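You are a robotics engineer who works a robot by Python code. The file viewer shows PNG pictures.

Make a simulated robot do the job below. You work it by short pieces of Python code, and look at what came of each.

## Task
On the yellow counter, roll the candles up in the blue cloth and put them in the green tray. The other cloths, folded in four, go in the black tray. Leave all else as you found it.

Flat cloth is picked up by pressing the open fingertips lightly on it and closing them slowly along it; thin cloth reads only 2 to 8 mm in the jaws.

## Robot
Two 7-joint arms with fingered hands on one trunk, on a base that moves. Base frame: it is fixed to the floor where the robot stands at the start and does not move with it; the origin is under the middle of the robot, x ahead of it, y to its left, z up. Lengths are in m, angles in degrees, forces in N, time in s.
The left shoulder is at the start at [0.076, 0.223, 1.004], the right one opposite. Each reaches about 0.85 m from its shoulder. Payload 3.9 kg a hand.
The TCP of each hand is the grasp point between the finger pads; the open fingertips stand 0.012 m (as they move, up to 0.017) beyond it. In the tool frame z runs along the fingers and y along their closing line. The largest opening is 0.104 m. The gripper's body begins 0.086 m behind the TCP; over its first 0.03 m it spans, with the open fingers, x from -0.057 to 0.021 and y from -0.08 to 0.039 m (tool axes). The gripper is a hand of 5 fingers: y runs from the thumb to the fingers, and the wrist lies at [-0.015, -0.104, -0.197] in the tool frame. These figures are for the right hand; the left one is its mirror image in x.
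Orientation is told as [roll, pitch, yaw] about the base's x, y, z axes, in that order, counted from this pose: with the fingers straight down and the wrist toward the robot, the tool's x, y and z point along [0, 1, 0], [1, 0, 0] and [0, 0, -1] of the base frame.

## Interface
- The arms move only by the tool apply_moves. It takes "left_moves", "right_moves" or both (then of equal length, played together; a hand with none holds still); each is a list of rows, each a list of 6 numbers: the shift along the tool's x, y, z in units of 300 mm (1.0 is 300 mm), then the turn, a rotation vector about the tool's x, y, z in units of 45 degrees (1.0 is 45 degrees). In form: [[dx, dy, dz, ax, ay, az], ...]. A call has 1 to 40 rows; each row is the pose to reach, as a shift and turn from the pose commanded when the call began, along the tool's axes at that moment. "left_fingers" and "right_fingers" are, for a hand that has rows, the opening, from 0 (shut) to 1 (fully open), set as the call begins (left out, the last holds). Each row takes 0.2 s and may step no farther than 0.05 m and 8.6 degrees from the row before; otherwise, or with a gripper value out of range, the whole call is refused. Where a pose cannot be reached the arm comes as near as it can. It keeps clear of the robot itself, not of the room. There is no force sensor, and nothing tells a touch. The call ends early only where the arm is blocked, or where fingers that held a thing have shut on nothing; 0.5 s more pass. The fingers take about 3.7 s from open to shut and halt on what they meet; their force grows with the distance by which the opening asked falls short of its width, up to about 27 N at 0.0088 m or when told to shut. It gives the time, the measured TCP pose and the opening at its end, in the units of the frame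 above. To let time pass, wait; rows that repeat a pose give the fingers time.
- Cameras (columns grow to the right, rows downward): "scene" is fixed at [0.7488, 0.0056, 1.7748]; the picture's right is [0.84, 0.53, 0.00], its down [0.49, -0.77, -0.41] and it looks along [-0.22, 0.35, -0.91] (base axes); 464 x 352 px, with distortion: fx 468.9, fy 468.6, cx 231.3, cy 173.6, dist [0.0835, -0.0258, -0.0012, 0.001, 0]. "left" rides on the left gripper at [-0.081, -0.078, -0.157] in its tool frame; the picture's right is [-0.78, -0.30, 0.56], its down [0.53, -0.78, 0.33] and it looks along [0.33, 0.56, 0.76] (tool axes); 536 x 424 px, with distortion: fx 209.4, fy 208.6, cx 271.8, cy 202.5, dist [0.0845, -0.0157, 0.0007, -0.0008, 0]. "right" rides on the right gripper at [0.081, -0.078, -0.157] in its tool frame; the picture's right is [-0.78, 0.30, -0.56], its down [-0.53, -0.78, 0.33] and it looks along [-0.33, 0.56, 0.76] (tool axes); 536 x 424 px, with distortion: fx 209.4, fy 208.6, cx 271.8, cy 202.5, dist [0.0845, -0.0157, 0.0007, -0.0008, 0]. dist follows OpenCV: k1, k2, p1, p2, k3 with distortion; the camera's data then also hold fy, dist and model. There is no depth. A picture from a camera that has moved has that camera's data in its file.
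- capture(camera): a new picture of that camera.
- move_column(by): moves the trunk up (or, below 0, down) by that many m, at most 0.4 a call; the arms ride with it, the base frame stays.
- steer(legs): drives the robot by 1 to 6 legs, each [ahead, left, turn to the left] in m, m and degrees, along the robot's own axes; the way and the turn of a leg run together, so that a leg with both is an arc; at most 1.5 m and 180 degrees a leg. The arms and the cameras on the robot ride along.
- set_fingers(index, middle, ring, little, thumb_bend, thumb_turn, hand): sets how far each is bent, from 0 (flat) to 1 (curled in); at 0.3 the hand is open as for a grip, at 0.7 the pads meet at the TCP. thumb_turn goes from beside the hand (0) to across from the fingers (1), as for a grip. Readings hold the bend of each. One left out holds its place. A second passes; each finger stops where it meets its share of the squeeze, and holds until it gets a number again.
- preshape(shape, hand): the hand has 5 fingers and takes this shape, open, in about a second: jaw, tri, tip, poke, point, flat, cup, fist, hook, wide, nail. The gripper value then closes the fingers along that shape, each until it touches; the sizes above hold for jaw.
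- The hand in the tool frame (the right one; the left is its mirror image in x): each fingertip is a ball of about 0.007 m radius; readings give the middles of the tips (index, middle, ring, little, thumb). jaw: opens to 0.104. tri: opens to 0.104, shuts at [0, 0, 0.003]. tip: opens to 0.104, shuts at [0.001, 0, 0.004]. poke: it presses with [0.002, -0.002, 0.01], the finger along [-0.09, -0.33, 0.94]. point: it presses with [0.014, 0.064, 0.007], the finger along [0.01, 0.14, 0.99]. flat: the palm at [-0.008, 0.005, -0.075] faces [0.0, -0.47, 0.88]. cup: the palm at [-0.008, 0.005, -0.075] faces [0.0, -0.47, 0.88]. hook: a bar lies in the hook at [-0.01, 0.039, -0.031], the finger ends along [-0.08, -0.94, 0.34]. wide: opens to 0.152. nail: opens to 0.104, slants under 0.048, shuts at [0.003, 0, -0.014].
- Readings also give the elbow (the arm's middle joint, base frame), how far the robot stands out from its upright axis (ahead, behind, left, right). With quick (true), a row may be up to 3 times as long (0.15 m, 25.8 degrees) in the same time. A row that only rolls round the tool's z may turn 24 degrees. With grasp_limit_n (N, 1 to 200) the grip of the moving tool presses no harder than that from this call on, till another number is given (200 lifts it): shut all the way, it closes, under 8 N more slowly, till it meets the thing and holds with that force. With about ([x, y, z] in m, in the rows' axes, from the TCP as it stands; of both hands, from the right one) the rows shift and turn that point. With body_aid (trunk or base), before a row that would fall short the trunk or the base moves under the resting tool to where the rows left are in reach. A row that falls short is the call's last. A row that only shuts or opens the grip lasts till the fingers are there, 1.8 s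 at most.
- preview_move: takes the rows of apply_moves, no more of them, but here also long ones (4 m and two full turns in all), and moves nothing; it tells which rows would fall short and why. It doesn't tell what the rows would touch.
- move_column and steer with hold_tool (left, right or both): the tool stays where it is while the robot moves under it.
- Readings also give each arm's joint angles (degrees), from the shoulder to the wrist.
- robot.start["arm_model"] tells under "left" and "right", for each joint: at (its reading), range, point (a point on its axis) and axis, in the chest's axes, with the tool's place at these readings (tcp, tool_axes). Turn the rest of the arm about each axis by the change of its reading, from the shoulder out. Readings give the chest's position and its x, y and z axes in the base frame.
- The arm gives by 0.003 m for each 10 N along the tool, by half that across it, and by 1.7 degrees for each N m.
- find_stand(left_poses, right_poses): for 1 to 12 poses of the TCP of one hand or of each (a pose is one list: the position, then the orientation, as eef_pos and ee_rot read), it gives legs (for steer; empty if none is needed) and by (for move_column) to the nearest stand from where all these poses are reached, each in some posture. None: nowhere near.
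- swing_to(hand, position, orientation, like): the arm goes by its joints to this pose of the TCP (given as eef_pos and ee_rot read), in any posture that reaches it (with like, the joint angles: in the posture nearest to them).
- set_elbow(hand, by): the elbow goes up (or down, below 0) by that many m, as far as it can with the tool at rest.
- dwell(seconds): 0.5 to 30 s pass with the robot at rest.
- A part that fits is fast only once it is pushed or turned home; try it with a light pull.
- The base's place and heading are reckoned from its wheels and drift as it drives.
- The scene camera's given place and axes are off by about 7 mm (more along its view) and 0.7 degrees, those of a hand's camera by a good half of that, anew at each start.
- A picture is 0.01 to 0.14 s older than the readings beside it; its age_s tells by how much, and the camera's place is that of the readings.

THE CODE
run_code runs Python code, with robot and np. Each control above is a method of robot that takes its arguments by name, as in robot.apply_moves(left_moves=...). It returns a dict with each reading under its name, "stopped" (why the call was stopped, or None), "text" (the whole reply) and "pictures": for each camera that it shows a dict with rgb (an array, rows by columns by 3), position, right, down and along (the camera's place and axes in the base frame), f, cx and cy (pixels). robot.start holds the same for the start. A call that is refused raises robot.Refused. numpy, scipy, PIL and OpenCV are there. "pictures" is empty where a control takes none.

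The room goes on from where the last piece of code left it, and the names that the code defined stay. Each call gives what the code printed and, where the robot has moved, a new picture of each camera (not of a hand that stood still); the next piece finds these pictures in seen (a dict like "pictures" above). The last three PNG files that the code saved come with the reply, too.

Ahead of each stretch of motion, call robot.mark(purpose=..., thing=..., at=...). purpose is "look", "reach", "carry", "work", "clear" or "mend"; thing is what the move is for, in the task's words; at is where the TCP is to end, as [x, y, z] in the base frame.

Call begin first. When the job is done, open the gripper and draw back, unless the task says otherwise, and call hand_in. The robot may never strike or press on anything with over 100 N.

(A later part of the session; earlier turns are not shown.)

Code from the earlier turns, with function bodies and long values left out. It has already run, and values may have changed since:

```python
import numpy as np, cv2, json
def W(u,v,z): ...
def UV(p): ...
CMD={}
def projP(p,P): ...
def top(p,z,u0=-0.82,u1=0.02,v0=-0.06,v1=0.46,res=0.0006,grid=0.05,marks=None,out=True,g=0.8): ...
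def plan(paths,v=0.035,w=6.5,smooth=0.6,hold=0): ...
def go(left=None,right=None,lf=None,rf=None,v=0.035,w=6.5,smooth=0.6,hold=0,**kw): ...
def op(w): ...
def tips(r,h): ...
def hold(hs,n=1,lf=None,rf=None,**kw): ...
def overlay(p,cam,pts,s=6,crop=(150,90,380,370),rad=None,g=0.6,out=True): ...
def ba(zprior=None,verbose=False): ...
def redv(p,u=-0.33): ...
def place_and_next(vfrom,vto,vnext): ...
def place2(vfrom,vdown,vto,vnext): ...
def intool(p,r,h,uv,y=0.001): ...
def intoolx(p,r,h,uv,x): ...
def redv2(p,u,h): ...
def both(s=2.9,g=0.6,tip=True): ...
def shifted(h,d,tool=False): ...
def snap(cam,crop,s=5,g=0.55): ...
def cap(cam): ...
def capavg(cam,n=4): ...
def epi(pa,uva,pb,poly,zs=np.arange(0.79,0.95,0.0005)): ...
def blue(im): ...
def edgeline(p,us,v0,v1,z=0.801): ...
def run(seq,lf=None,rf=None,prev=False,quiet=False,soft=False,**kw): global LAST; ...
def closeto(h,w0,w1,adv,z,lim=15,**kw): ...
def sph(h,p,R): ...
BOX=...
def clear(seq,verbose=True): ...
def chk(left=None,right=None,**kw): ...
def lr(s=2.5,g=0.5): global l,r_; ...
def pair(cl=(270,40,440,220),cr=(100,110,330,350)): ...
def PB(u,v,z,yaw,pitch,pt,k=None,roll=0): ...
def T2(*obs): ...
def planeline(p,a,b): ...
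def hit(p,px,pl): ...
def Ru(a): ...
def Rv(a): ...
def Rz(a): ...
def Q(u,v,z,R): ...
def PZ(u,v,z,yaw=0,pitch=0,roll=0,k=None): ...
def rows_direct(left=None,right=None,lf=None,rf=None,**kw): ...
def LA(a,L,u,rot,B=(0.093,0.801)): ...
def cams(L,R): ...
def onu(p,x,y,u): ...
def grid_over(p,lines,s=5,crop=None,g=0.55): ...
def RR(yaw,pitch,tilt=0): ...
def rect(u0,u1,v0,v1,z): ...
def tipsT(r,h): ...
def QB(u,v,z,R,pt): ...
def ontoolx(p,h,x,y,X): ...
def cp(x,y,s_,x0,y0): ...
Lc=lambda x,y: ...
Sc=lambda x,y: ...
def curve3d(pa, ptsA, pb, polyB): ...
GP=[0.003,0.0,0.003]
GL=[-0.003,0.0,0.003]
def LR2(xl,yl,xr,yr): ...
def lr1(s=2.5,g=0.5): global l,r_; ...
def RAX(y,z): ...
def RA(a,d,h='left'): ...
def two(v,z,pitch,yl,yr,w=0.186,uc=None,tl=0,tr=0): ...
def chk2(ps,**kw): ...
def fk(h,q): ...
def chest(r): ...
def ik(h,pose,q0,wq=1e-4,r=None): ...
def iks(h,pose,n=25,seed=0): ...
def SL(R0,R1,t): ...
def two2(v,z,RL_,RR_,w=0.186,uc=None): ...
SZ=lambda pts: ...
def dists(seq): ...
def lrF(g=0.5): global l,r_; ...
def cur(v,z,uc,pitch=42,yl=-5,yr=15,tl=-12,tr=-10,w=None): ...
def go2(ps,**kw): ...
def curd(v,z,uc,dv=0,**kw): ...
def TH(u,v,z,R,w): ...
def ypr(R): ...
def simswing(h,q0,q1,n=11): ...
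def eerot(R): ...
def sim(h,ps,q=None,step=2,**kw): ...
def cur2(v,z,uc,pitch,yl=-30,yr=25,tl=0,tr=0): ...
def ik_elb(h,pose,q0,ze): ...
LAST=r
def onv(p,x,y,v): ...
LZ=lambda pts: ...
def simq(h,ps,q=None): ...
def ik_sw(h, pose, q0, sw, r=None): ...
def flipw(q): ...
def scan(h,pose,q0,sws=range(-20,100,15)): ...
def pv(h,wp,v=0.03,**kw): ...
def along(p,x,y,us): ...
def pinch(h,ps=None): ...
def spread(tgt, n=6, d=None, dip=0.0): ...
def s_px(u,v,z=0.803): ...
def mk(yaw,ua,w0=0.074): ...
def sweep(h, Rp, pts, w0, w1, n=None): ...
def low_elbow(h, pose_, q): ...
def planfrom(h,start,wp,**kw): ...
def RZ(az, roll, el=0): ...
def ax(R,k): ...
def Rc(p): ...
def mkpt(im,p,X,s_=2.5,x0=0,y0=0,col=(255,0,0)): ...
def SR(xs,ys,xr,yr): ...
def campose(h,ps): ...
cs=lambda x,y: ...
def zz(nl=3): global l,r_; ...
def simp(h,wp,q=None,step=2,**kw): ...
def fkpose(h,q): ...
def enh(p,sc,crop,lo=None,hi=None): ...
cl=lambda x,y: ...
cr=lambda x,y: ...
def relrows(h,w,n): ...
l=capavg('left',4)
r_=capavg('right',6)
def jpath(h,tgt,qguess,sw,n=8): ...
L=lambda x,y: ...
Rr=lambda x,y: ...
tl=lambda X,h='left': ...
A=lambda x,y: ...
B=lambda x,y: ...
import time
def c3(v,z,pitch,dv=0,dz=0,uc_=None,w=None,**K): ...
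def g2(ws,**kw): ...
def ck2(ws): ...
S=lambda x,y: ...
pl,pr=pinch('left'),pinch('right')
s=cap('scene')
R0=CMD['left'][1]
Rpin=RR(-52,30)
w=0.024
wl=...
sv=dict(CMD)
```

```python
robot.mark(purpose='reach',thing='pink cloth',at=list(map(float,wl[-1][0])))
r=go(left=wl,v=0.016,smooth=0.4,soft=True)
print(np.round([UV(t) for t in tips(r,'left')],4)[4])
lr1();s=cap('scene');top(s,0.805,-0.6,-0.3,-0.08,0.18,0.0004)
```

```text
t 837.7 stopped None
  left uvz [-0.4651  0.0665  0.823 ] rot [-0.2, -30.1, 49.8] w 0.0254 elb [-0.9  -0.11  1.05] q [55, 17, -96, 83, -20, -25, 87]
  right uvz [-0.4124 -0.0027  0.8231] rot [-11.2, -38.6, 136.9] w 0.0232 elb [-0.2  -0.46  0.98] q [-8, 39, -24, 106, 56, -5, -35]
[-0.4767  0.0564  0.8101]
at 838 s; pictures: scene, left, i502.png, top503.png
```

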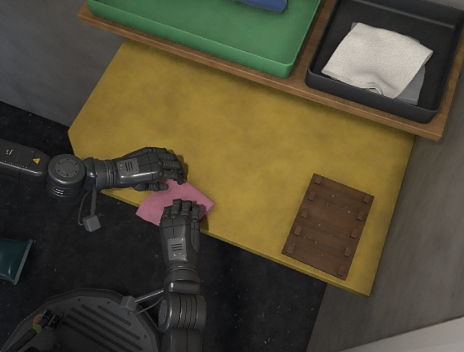

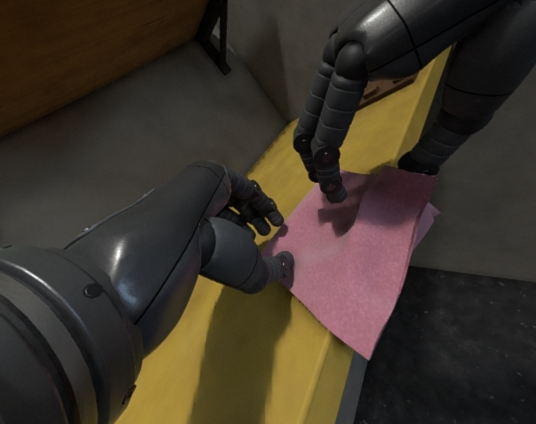

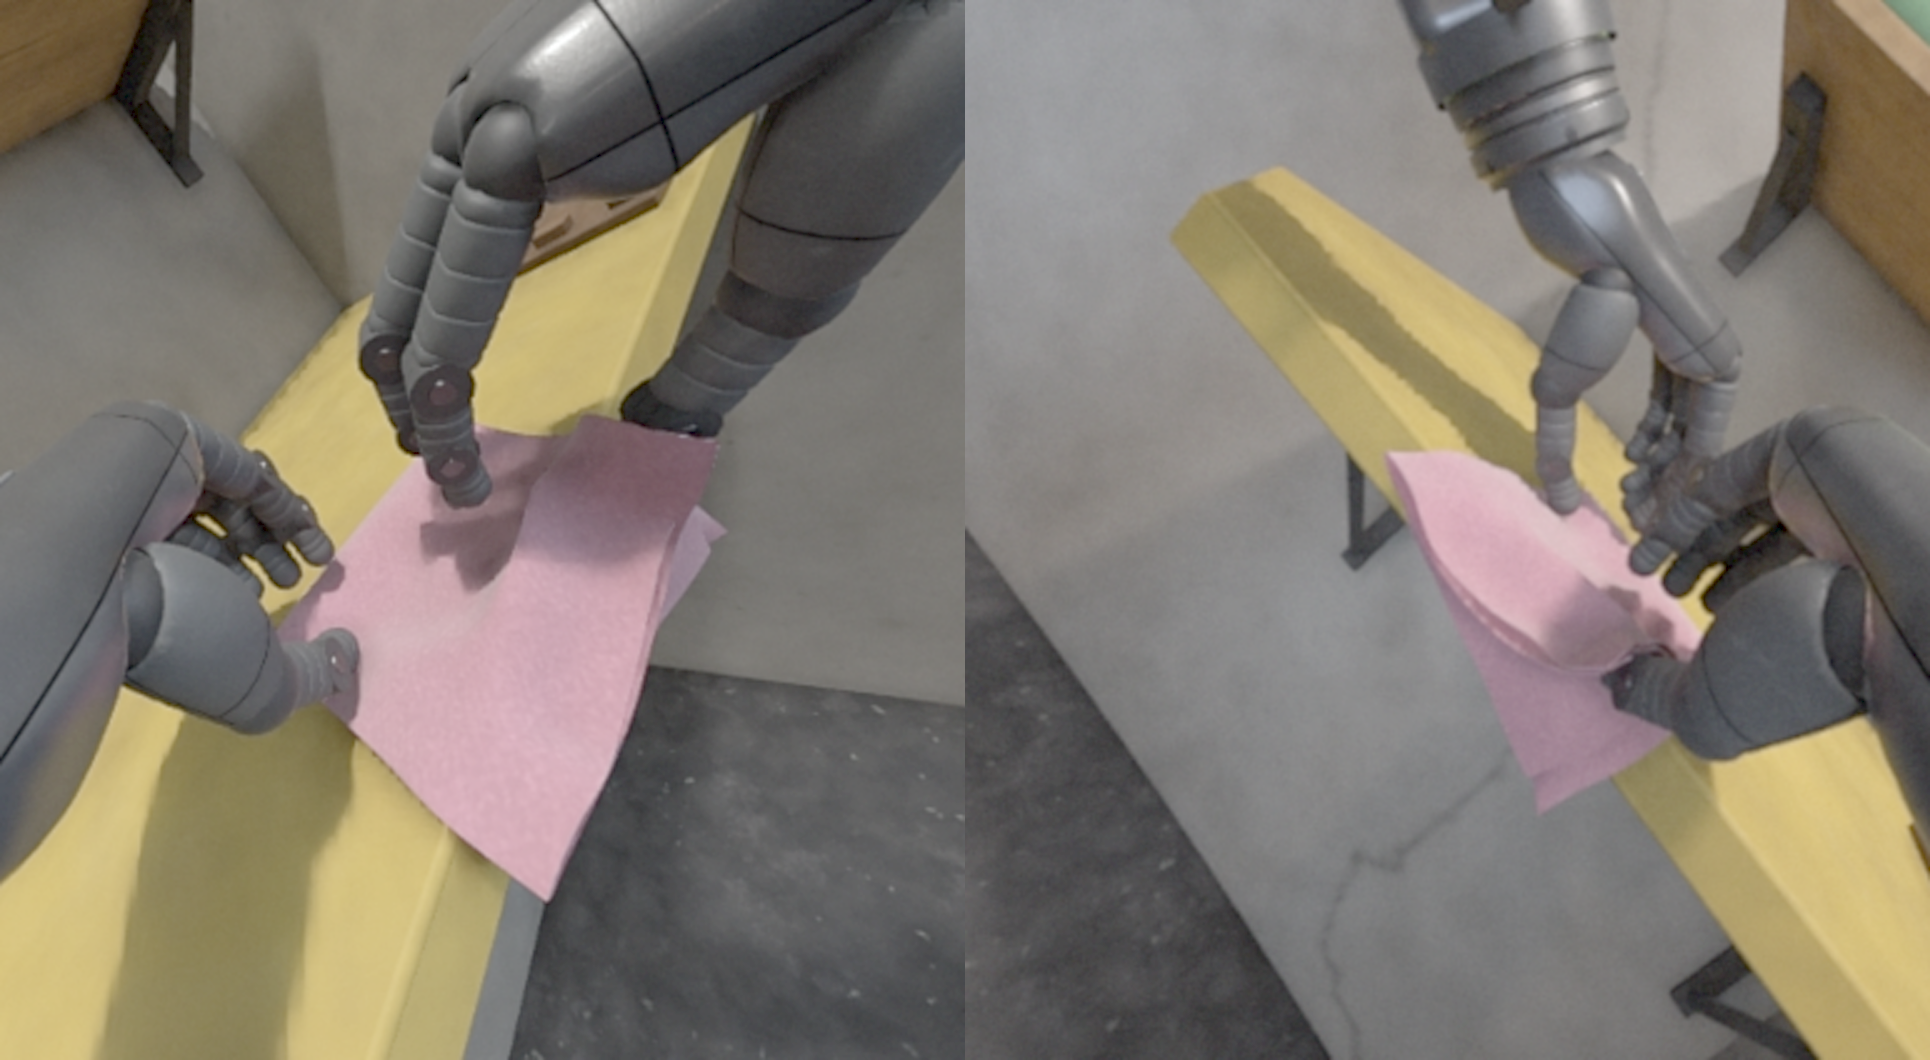

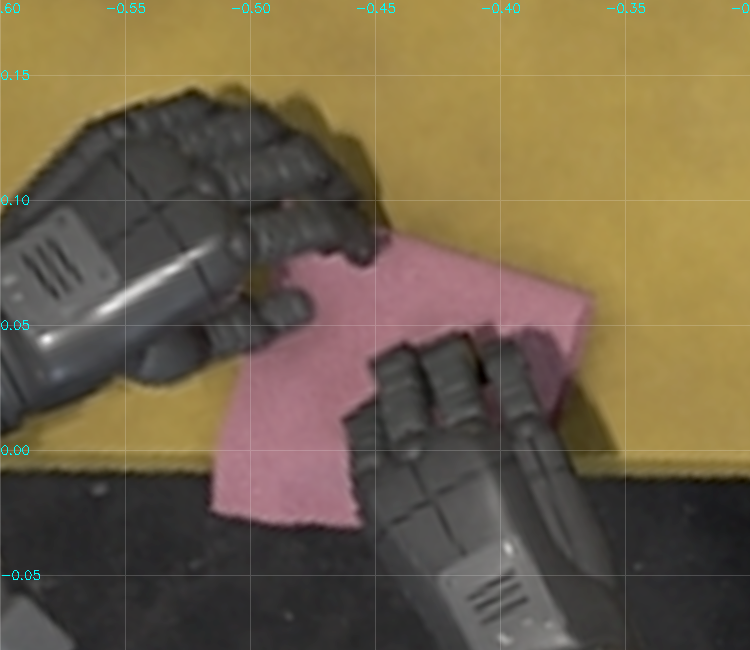

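```python
from scipy.ndimage import gaussian_filter1d as gf
def thumbpath(h,pts,Rs,w0,w1,n):
    pts=np.array(pts);d=np.r_[0,np.cumsum(np.linalg.norm(np.diff(pts,axis=0),axis=1))];d/=d[-1]
    out=[]
    for i in range(1,n+1):
        x=i/n;t=0.5*(x*x*(3-2*x))+0.5*x
        ts=np.clip(t+np.linspace(-0.05,0.05,7)*min(1,4*(1-x)),0,1)
        X=[np.mean(np.interp(ts,d,pts[:,k])) for k in range(3)]
        w=min(w1,w0+0.028*0.2*i) if w1>w0 else max(w1,w0-0.028*0.2*i)
        out.append(TH(*X,SL(Rs[0],Rs[1],min(1,t/0.8)),w))
    return out
Rg=RR(-8,62);UP=-0.447
t0=UV(CMD['right'][0]+CMD['right'][1]@np.array([0,-0.02,0.003]));print(t0)
pts=[t0,(-0.378,-0.024,0.813),(-0.368,-0.05,0.806),(-0.385,-0.075,0.775),(-0.425,-0.068,0.742),(UP,-0.035,0.735),(UP,-0.004,0.742)]
sq=thumbpath('right',pts,(CMD['right'][1],Rg),0.024,0.086,15)
pl=shifted('left',(0,0,-0.0012))
seq={'right':sq,'left':[pl]*len(sq)}
clear(seq);run(seq,prev=True)
for i,(p_,R_) in enumerate(sq):
    w=min(0.086,0.024+0.0056*(i+1));print(i,np.round(UV(p_+R_@np.array([0,-w/2-0.008,0.003])),3),np.round(UV(p_+R_@np.array([0.006,w/2+0.007,0.003])),3))
print(np.round([UV(t) for t in tips(LAST,'left')],3))
```

```text
[-0.4034 -0.0137  0.8085]
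clear {('right', 'counter'): (0.012, 13, 7), ('left', 'counter'): (0.02, 0, 9), 'hands': (0.032, 14, (9, 7))}
15 rows every row is in reach
left 
0 [-0.395 -0.017  0.81 ] [-0.419  0.009  0.838]
1 [-0.385 -0.022  0.812] [-0.41   0.008  0.844]
2 [-0.376 -0.03   0.811] [-0.402  0.003  0.849]
3 [-0.371 -0.043  0.807] [-0.395 -0.007  0.85 ]
4 [-0.372 -0.056  0.799] [-0.395 -0.016  0.848]
5 [-0.379 -0.066  0.786] [-0.4   -0.023  0.841]
6 [-0.388 -0.073  0.773] [-0.406 -0.028  0.835]
7 [-0.402 -0.072  0.761] [-0.415 -0.025  0.83 ]
8 [-0.416 -0.07   0.75 ] [-0.425 -0.022  0.825]
9 [-0.428 -0.063  0.742] [-0.433 -0.014  0.823]
10 [-0.437 -0.05   0.738] [-0.438 -0.001  0.826]
11 [-0.445 -0.037  0.736] [-0.444  0.011  0.825]
12 [-0.447 -0.024  0.738] [-0.446  0.024  0.827]
13 [-0.447 -0.013  0.74 ] [-0.446  0.035  0.829]
14 [-0.447 -0.004  0.742] [-0.446  0.044  0.831]
[[-0.447  0.073  0.829]
 [-0.458  0.086  0.829]
 [-0.468  0.098  0.833]
 [-0.482  0.108  0.844]
 [-0.477  0.056  0.81 ]]
at 838 s; pictures: scene
```

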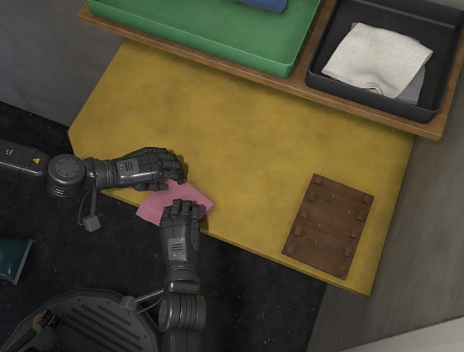

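```python
robot.mark(purpose='reach',thing='pink cloth',at=list(map(float,W(UP,-0.008,0.812))))
r=run(seq,rf=op(0.086),soft=True)
print(np.round([UV(t) for t in tips(r,'right')],3))
lr1();s=cap('scene');top(s,0.805,-0.6,-0.3,-0.08,0.18,0.0004)
```

```text
t 841.9 stopped None
  left uvz [-0.465   0.0666  0.8231] rot [-0.2, -30.1, 49.9] w 0.0242 elb [-0.9  -0.11  1.05] q [55, 17, -96, 83, -20, -25, 86]
  right uvz [-0.4447  0.0162  0.7881] rot [-0.1, -62.1, 93.6] w 0.0859 elb [-0.37 -0.47  0.91] q [-11, 7, -24, 83, 47, 40, -42]
[[-0.447  0.043  0.83 ]
 [-0.431  0.042  0.83 ]
 [-0.414  0.037  0.833]
 [-0.402  0.02   0.838]
 [-0.448 -0.005  0.742]]
at 842 s; pictures: scene, right, i504.png, top505.png
```

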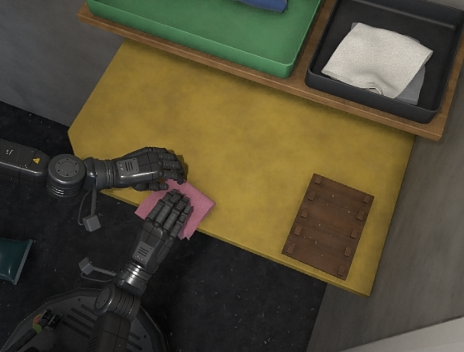

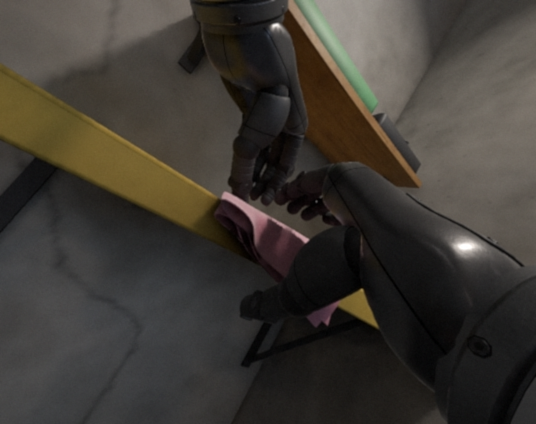

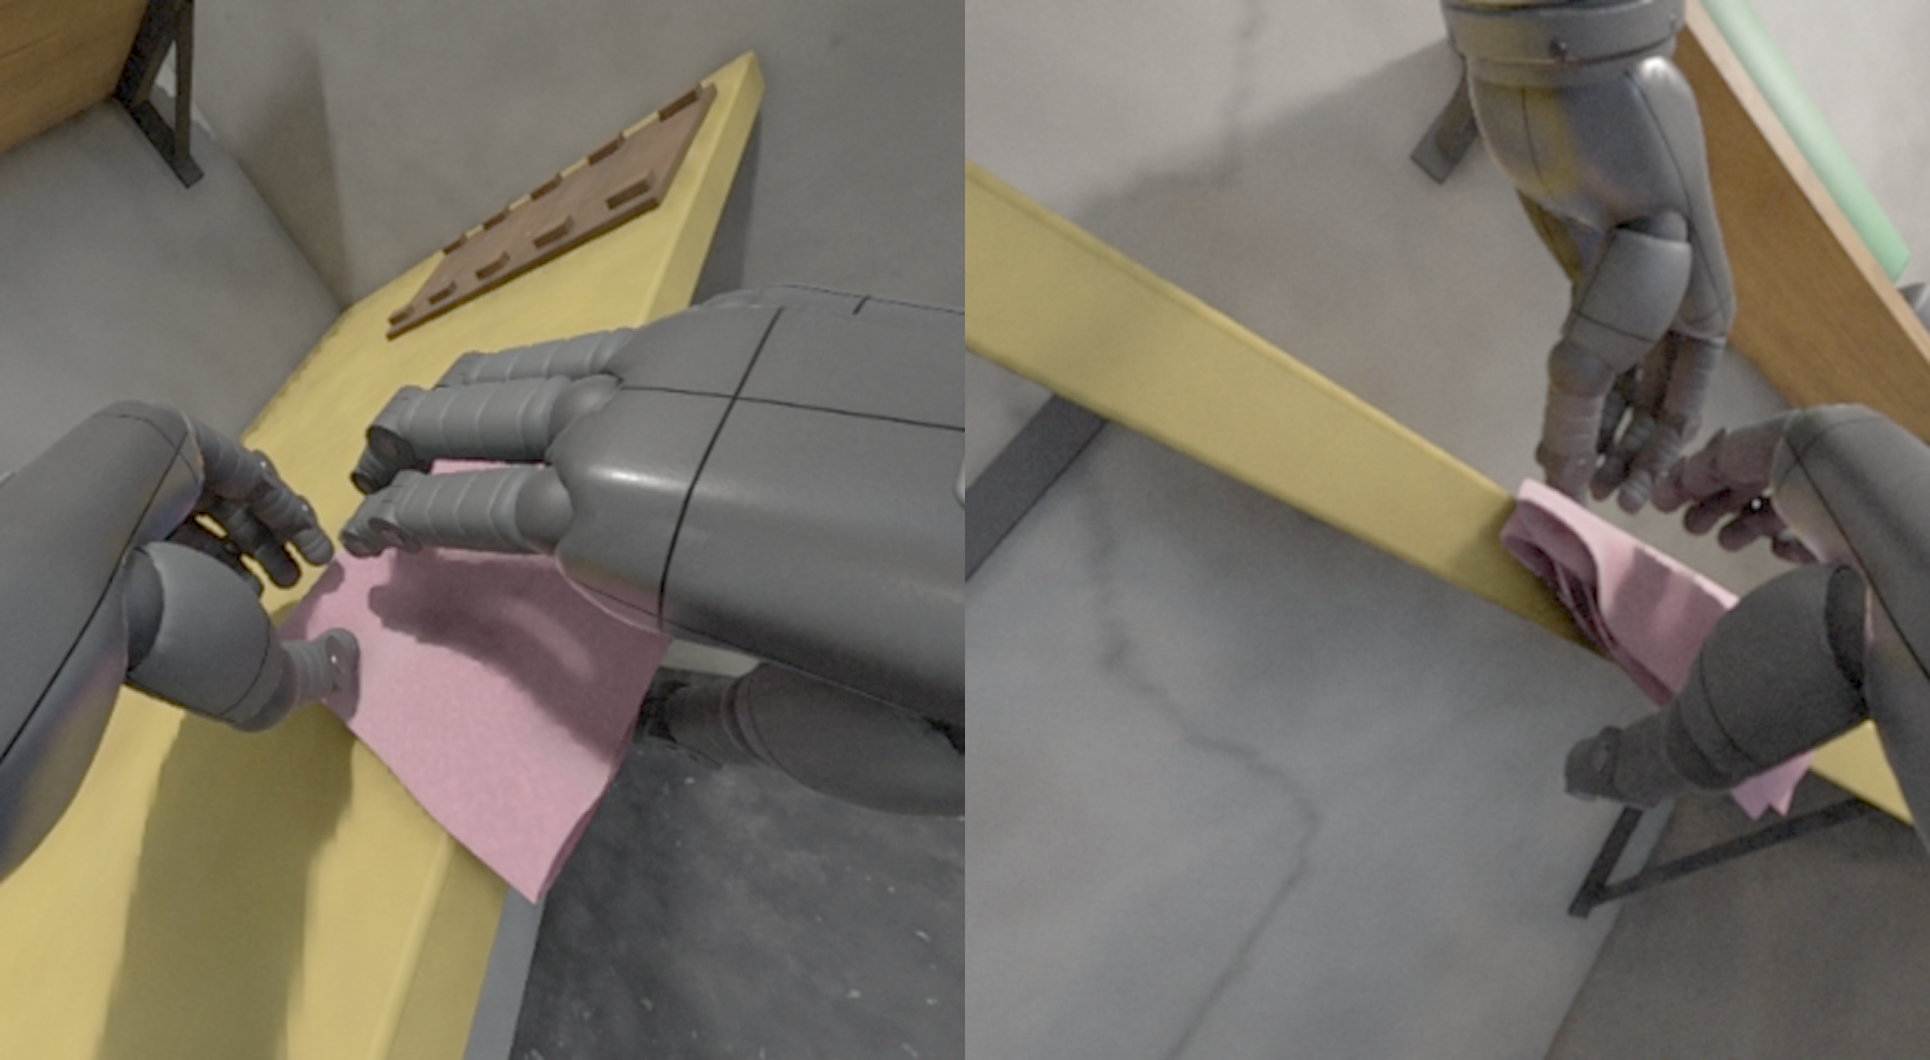

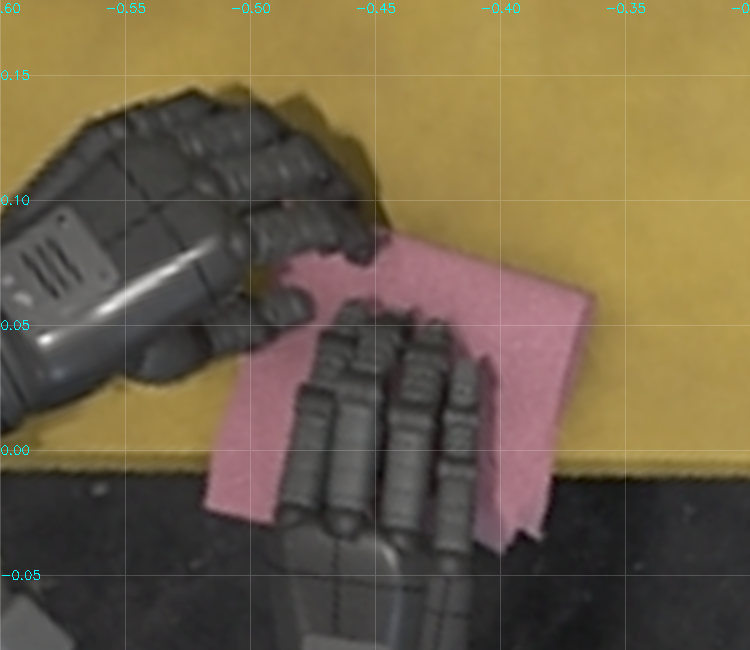

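```python
sq=sweep('right',Rg,[(UP,-0.005,0.742),(UP,-0.009,0.757),(UP,-0.0125,0.771),(UP,-0.0135,0.801)],0.086,0.018)
for i,(p_,R_) in enumerate(sq):
    w=max(0.018,0.086-0.0056*(i+1));print(i,np.round(UV(p_+R_@np.array([0,-w/2-0.008,0.003])),3),np.round(UV(p_+R_@np.array([0.006,w/2+0.007,0.003])),3))
r=run({'right':sq},rf=op(0.018),soft=True,grasp_limit_n=10)
print(np.round([UV(t) for t in tips(r,'right')],3))
lr1();s=cap('scene');top(s,0.805,-0.6,-0.3,-0.08,0.18,0.0004)
```

```text
0 [-0.447 -0.006  0.746] [-0.447  0.039  0.831]
1 [-0.447 -0.007  0.751] [-0.447  0.035  0.83 ]
2 [-0.447 -0.009  0.755] [-0.447  0.031  0.83 ]
3 [-0.447 -0.01   0.76 ] [-0.448  0.028  0.829]
4 [-0.447 -0.011  0.764] [-0.448  0.024  0.829]
5 [-0.447 -0.012  0.769] [-0.449  0.02   0.828]
6 [-0.447 -0.013  0.773] [-0.449  0.017  0.828]
7 [-0.447 -0.013  0.778] [-0.449  0.014  0.828]
8 [-0.447 -0.013  0.783] [-0.45   0.011  0.827]
9 [-0.447 -0.013  0.787] [-0.45   0.009  0.827]
10 [-0.447 -0.013  0.792] [-0.45   0.006  0.827]
11 [-0.447 -0.013  0.796] [-0.451  0.003  0.826]
12 [-0.447 -0.013  0.801] [-0.451  0.003  0.83 ]
t 844.9 stopped None
  left uvz [-0.4651  0.0664  0.8232] rot [-0.2, -30.1, 49.9] w 0.0248 elb [-0.9  -0.11  1.05] q [55, 17, -96, 83, -20, -25, 86]
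  right uvz [-0.4466 -0.0085  0.8169] rot [-0.1, -62.1, 93.6] w 0.0177 elb [-0.37 -0.5   0.92] q [-17, 7, -22, 93, 47, 36, -46]
[[-0.45   0.002  0.828]
 [-0.434  0.001  0.829]
 [-0.417 -0.004  0.832]
 [-0.404 -0.016  0.839]
 [-0.447 -0.013  0.8  ]]
at 845 s; pictures: scene, right, i506.png, top507.png
```

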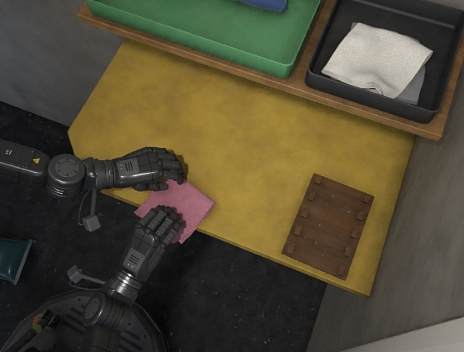

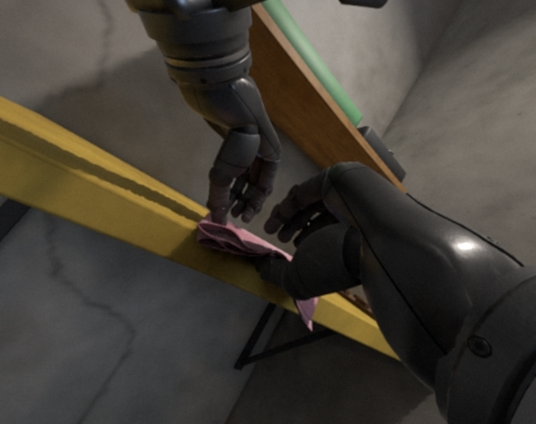

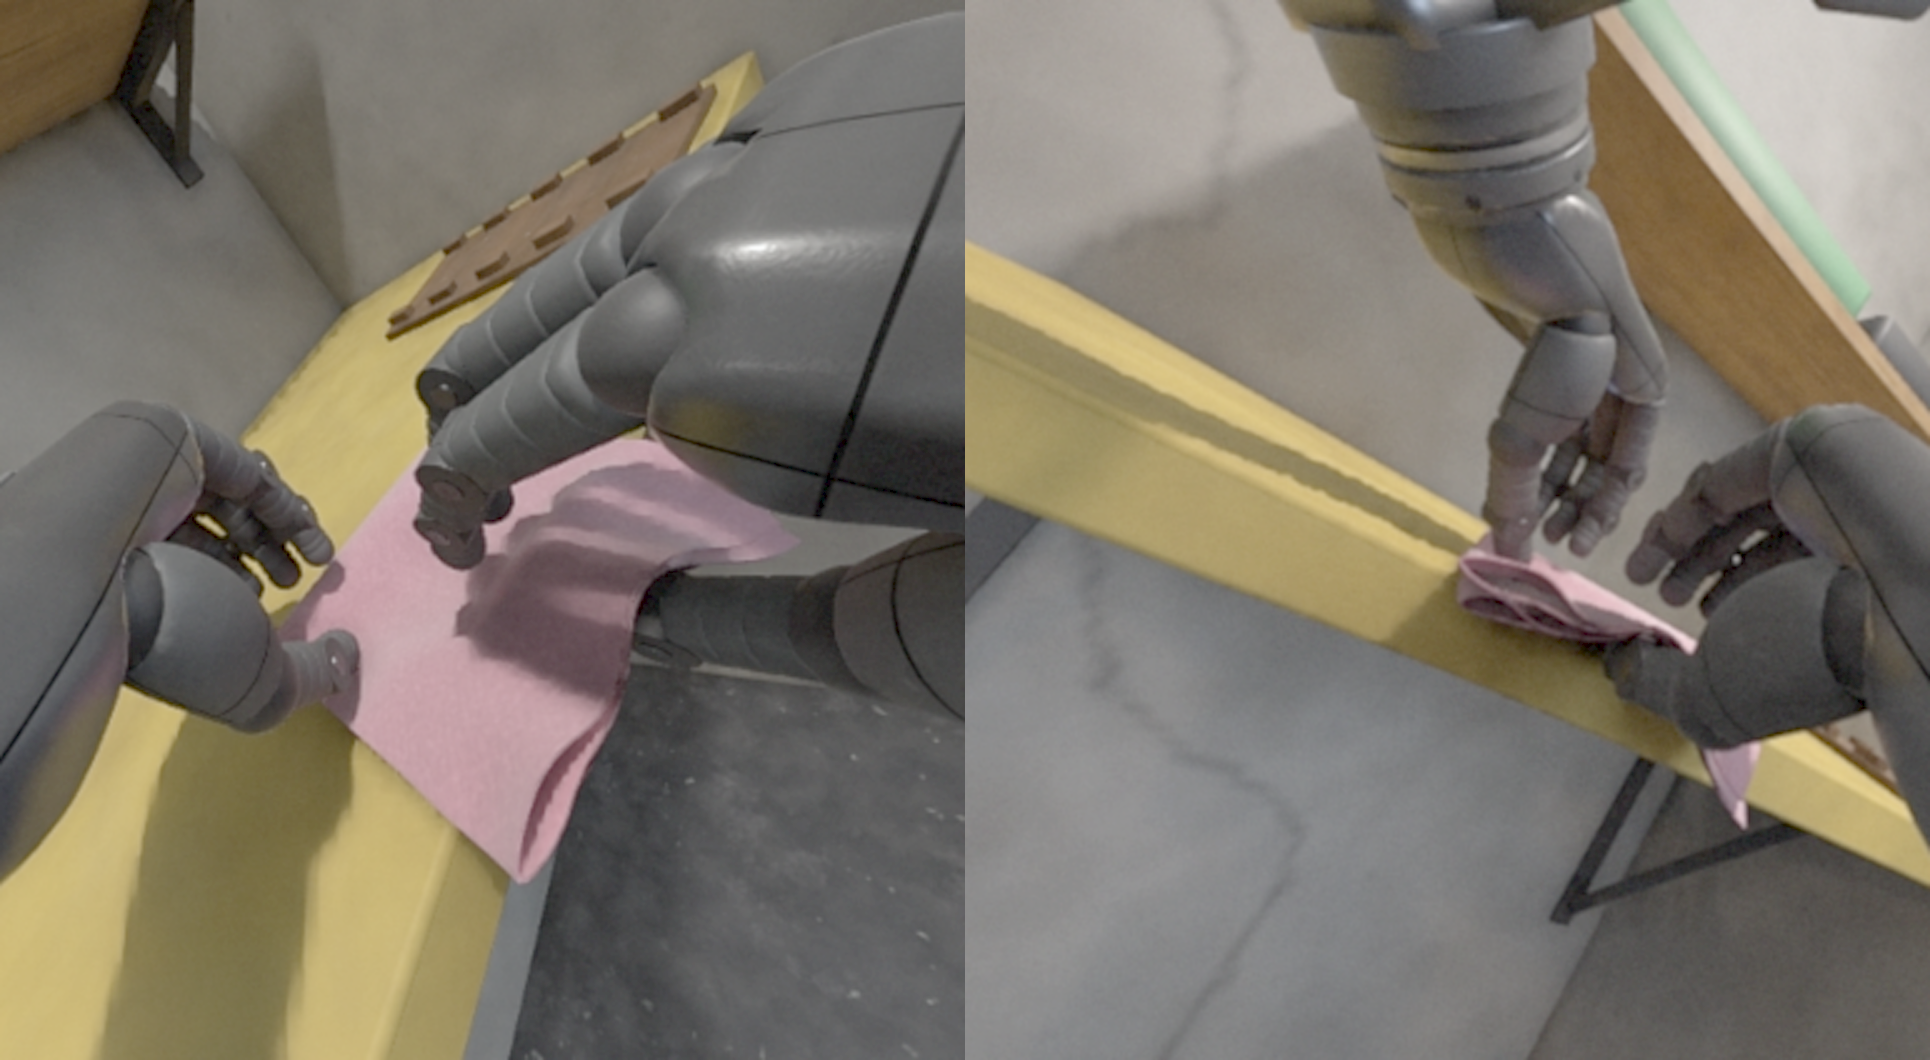

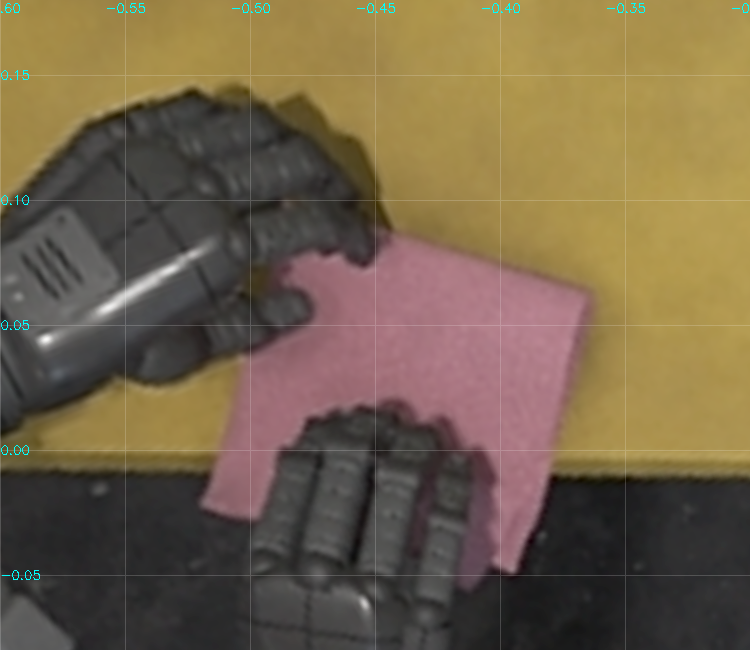

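```python
sq=sweep('right',Rg,[(UP,-0.0135,0.801),(UP,-0.0125,0.806),(UP,-0.0105,0.808)],0.018,0.0)
r=run({'right':sq+[sq[-1]]*2},rf=0,soft=True,grasp_limit_n=10)
print(np.round([UV(t) for t in tips(r,'right')],3))
lr();enh(r_,8,(170,190,340,340));enh(l,6,(300,160,480,360))
```

```text
t 846.4 stopped None
  left uvz [-0.4652  0.0665  0.8229] rot [-0.2, -30.1, 49.9] w 0.0257 elb [-0.9  -0.11  1.05] q [55, 17, -96, 83, -20, -25, 86]
  right uvz [-0.4472 -0.0099  0.8164] rot [-0.1, -62.1, 93.7] w 0.0 elb [-0.37 -0.5   0.92] q [-17, 7, -23, 93, 47, 36, -46]
[[-0.453 -0.001  0.82 ]
 [-0.435 -0.004  0.818]
 [-0.42  -0.013  0.816]
 [-0.407 -0.025  0.824]
 [-0.447 -0.009  0.808]]
at 847 s; pictures: scene, right, i508.png, i509.png, i510.png
```

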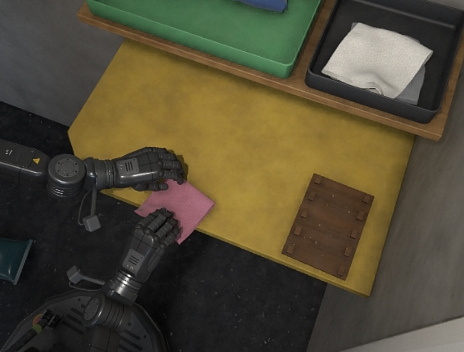

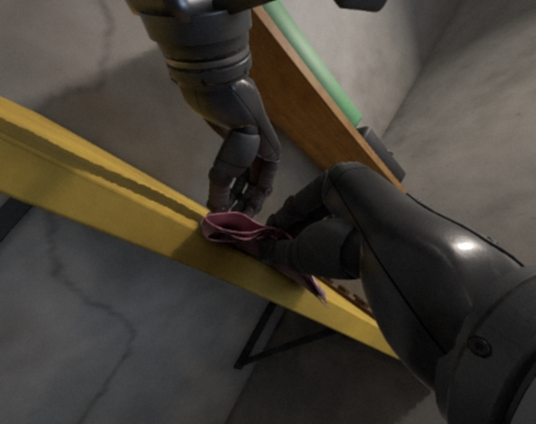

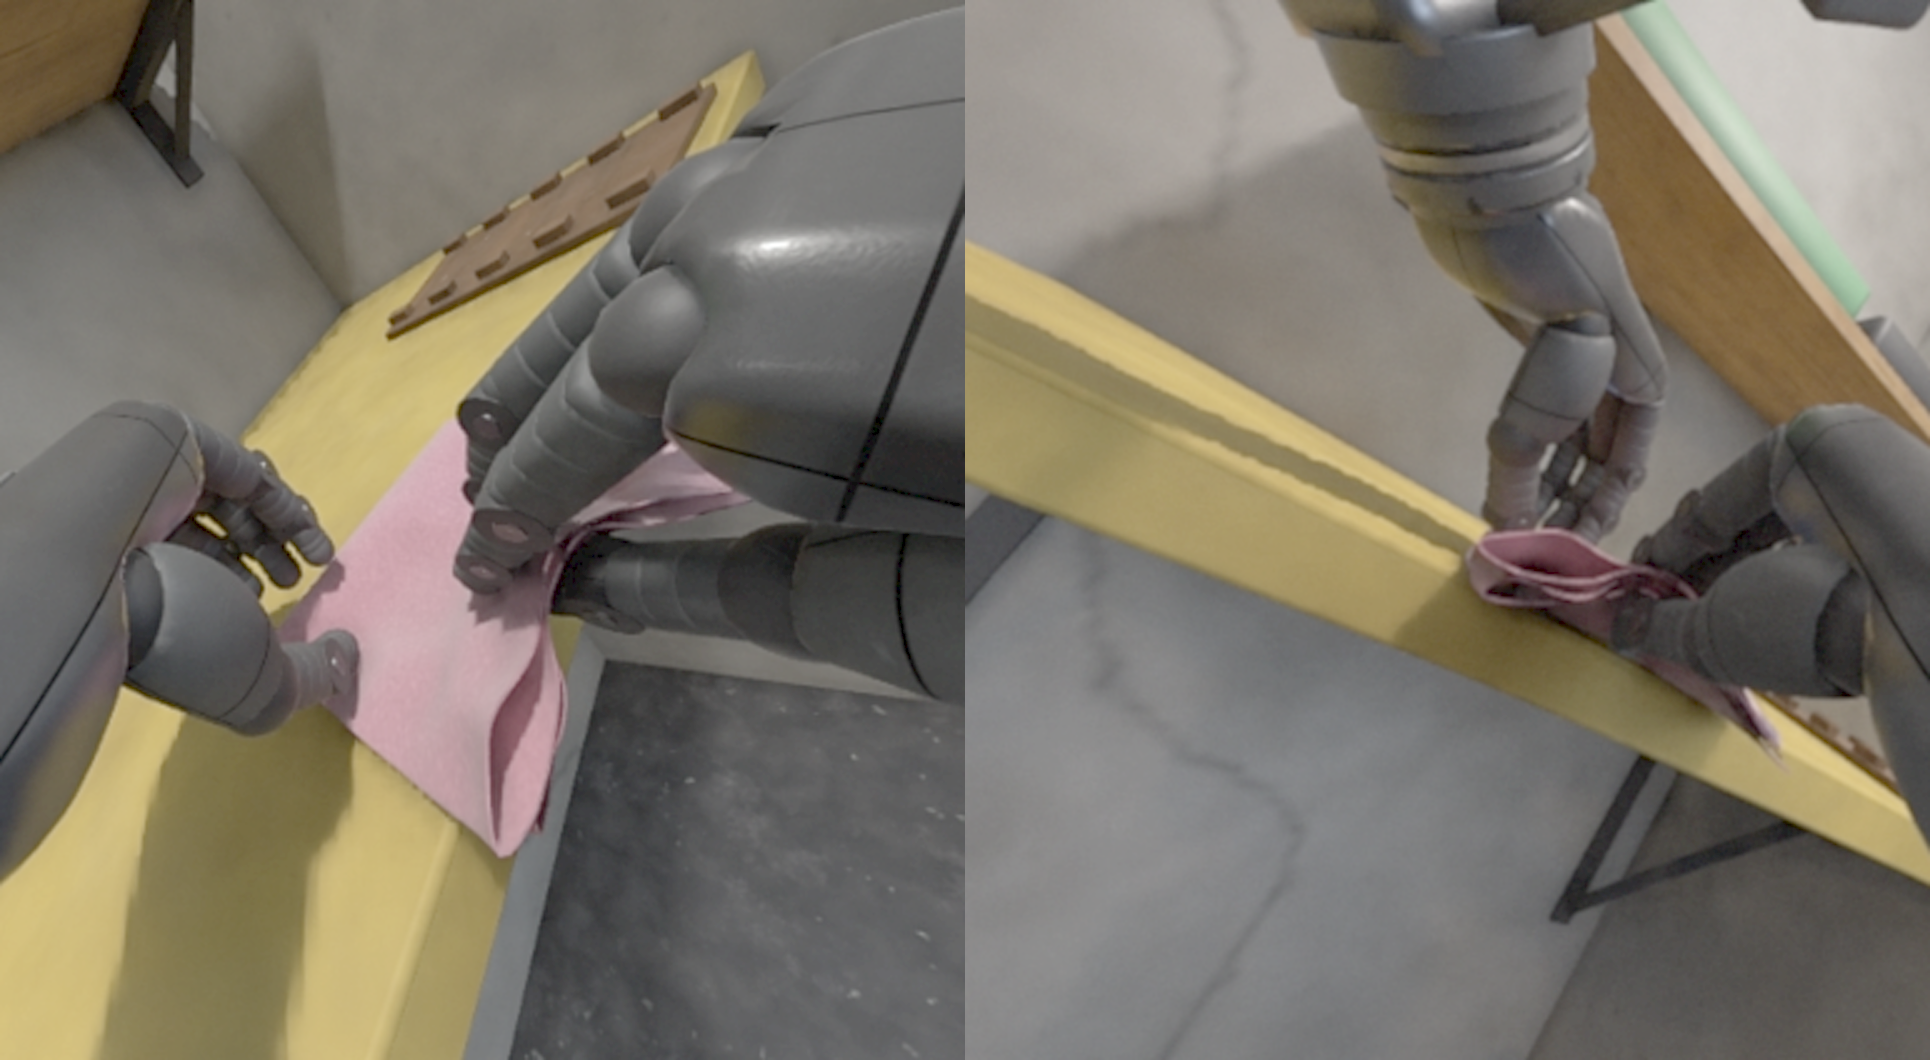

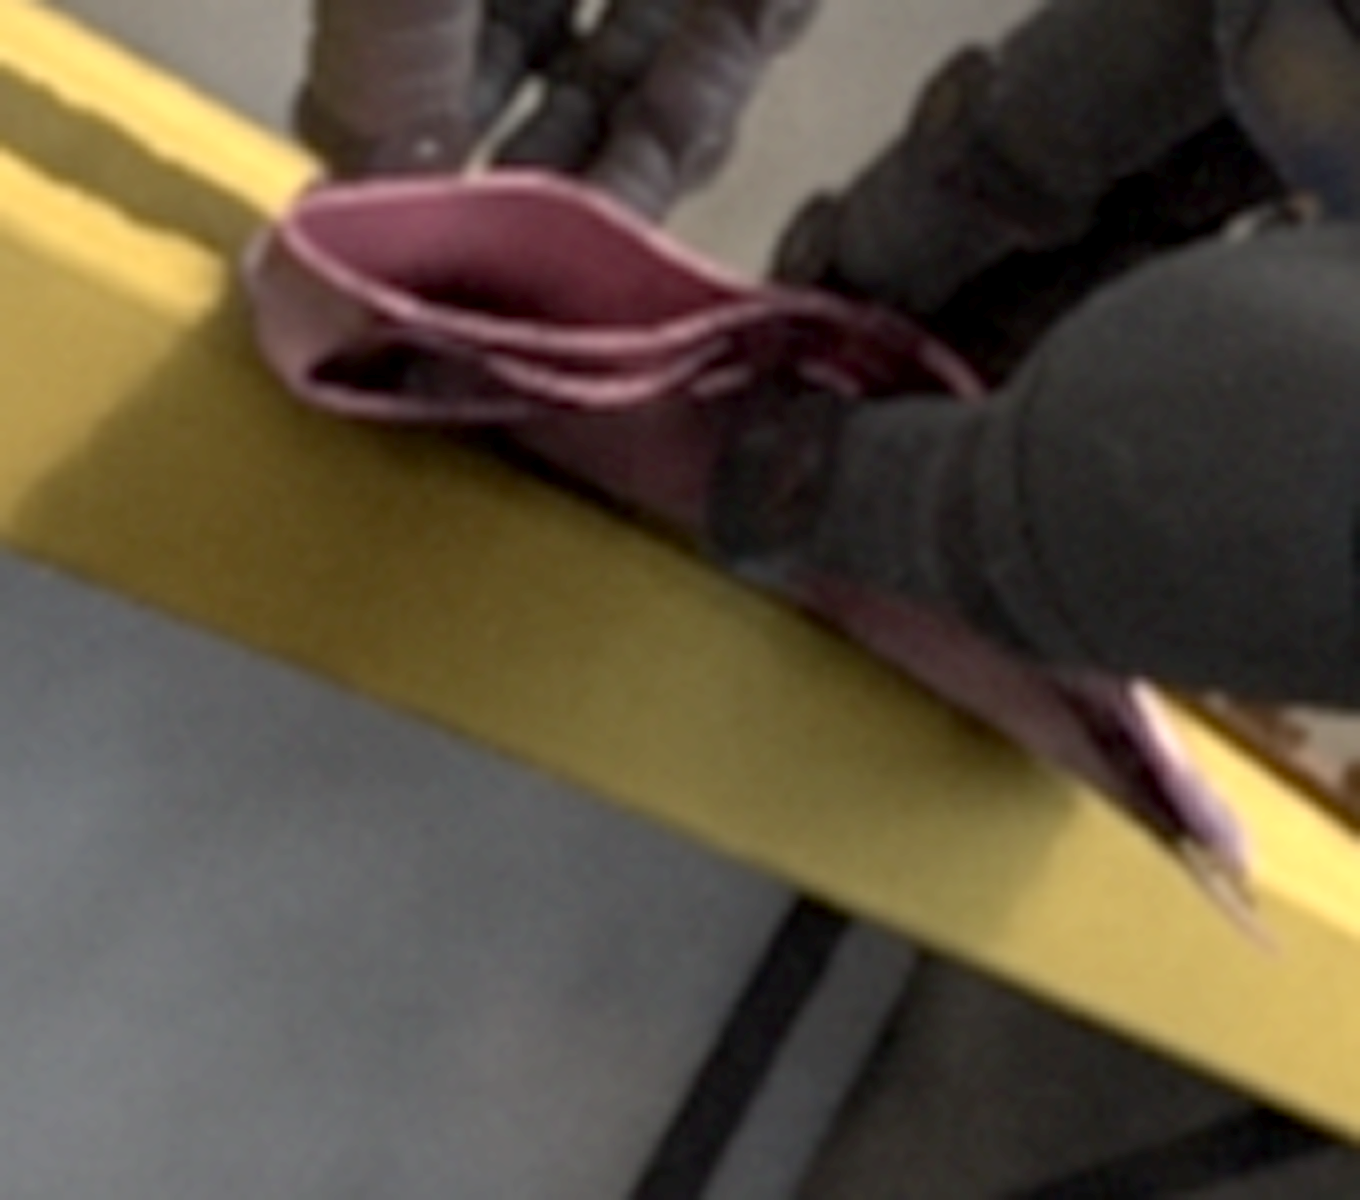

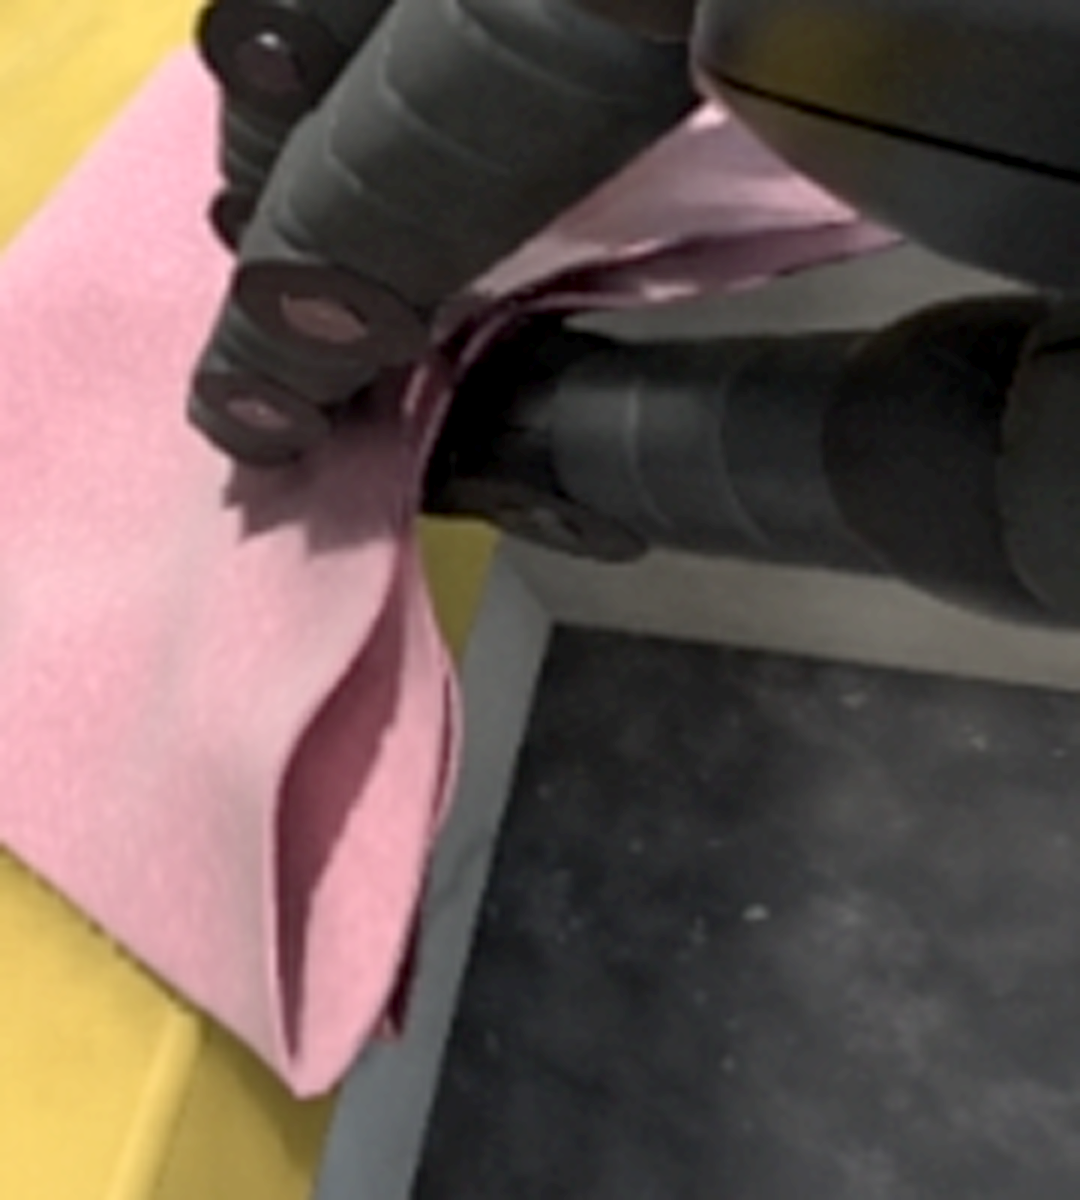

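```python
UT=-0.14
G_=lambda u,v,z,R:QB(u,v,z,R,GP)
Rl=CMD['left'][1]
wl=[shifted('left',(-0.002,0,0.018)),shifted('left',(-0.04,-0.015,0.05)),QB(-0.58,-0.01,0.91,RR(-42,36),GL),QB(-0.66,-0.06,0.95,RR(-35,42),GL)]
print(pinch('right'))
wr=[G_(UP,0.008,0.86,RR(-2,62)),G_(-0.425,0.04,0.97,RR(7,55)),G_(-0.39,0.055,1.07,RR(11,50)),G_(-0.32,0.08,1.20,RR(10,46)),G_(-0.22,0.135,1.305,RR(3,42)),G_(UT-0.005,0.235,1.312,RR(-1,39))]
print(pv('left',wl));clear(plan({'left':wl}));simp('left',wl,step=3)
print(pv('right',wr));simp('right',wr);clear(plan({'right':wr}))
```

```text
[-0.4494 -0.0064  0.8151]
(11, 'every row is in reach\nleft ')
clear {('left', 'counter'): (0.034, 0, 9)}
   [57, 19, -97, 85, -17, -26, 86] 0.0 [-0.9  -0.11  1.06]
   [58, 32, -97, 107, -18, -37, 85] 0.0 [-0.98 -0.12  1.08]
   [49, 45, -95, 126, -31, -50, 89] 0.0 [-1.04 -0.18  1.08]
   [43, 57, -95, 138, -44, -56, 93] 0.0 [-1.09 -0.22  1.09]
   [43, 57, -95, 138, -44, -56, 93] 0.0 [-1.09 -0.22  1.09]
(25, 'every row is in reach\nright ')
   [-17, 8, -22, 96, 49, 32, -47] 0.0 [-0.37 -0.51  0.92]
   [-18, 6, -13, 110, 53, 10, -52] 0.0 [-0.38 -0.51  0.92]
   [-14, -5, 1, 121, 44, -20, -46] 0.0 [-0.43 -0.48  0.91]
   [-4, -7, 8, 128, 36, -42, -35] 0.0 [-0.44 -0.42  0.91]
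   [9, -3, 13, 131, 33, -60, -25] 0.0 [-0.41 -0.35  0.91]
   [22, 2, 16, 131, 32, -73, -18] 0.0 [-0.37 -0.29  0.94]
   [35, 8, 17, 126, 33, -83, -13] 0.0 [-0.33 -0.23  0.98]
   [46, 13, 17, 117, 33, -87, -11] 0.0 [-0.3  -0.19  1.03]
   [57, 18, 16, 106, 31, -89, -12] 0.0 [-0.27 -0.16  1.08]
   [65, 20, 14, 91, 29, -84, -15] 0.0 [-0.25 -0.15  1.12]
   [73, 21, 11, 72, 28, -75, -20] 0.0 [-0.25 -0.14  1.16]
   [75, 22, 11, 66, 27, -72, -22] 0.0 [-0.25 -0.14  1.18]
clear {'hands': (0.025, 3, (5, 5))}
at 847 s; pictures: scene
```

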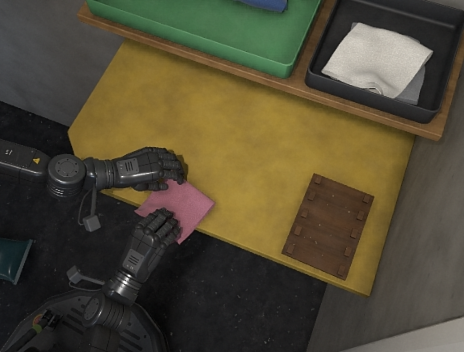

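```python
wl=[shifted('left',(-0.002,0,0.018)),shifted('left',(-0.04,-0.012,0.05)),QB(-0.58,0.01,0.905,RR(-45,35),GL),QB(-0.635,-0.015,0.935,RR(-40,40),GL)]
robot.mark(purpose='clear',thing='pink cloth',at=list(map(float,wl[-1][0])))
r=go(left=wl,v=0.03,lf=op(0.06),soft=True,quiet=True)
robot.mark(purpose='carry',thing='pink cloth',at=list(map(float,W(UT-0.02,0.257,1.18))))
r=go(right=wr[:2],v=0.022,soft=True)
time.sleep(1);lr1()
```

```text
t 852.1 stopped None
  left uvz [-0.6384 -0.0149  0.9374] rot [0.0, -40.1, 61.5] w 0.0601 elb [-1.08 -0.19  1.09] q [49, 52, -93, 129, -36, -46, 93]
  right uvz [-0.4231  0.0371  0.9716] rot [-0.5, -55.0, 108.9] w 0.0 elb [-0.44 -0.47  0.91] q [-12, -6, 3, 123, 42, -26, -44]
at 852 s; pictures: scene, right, left, i511.png
```

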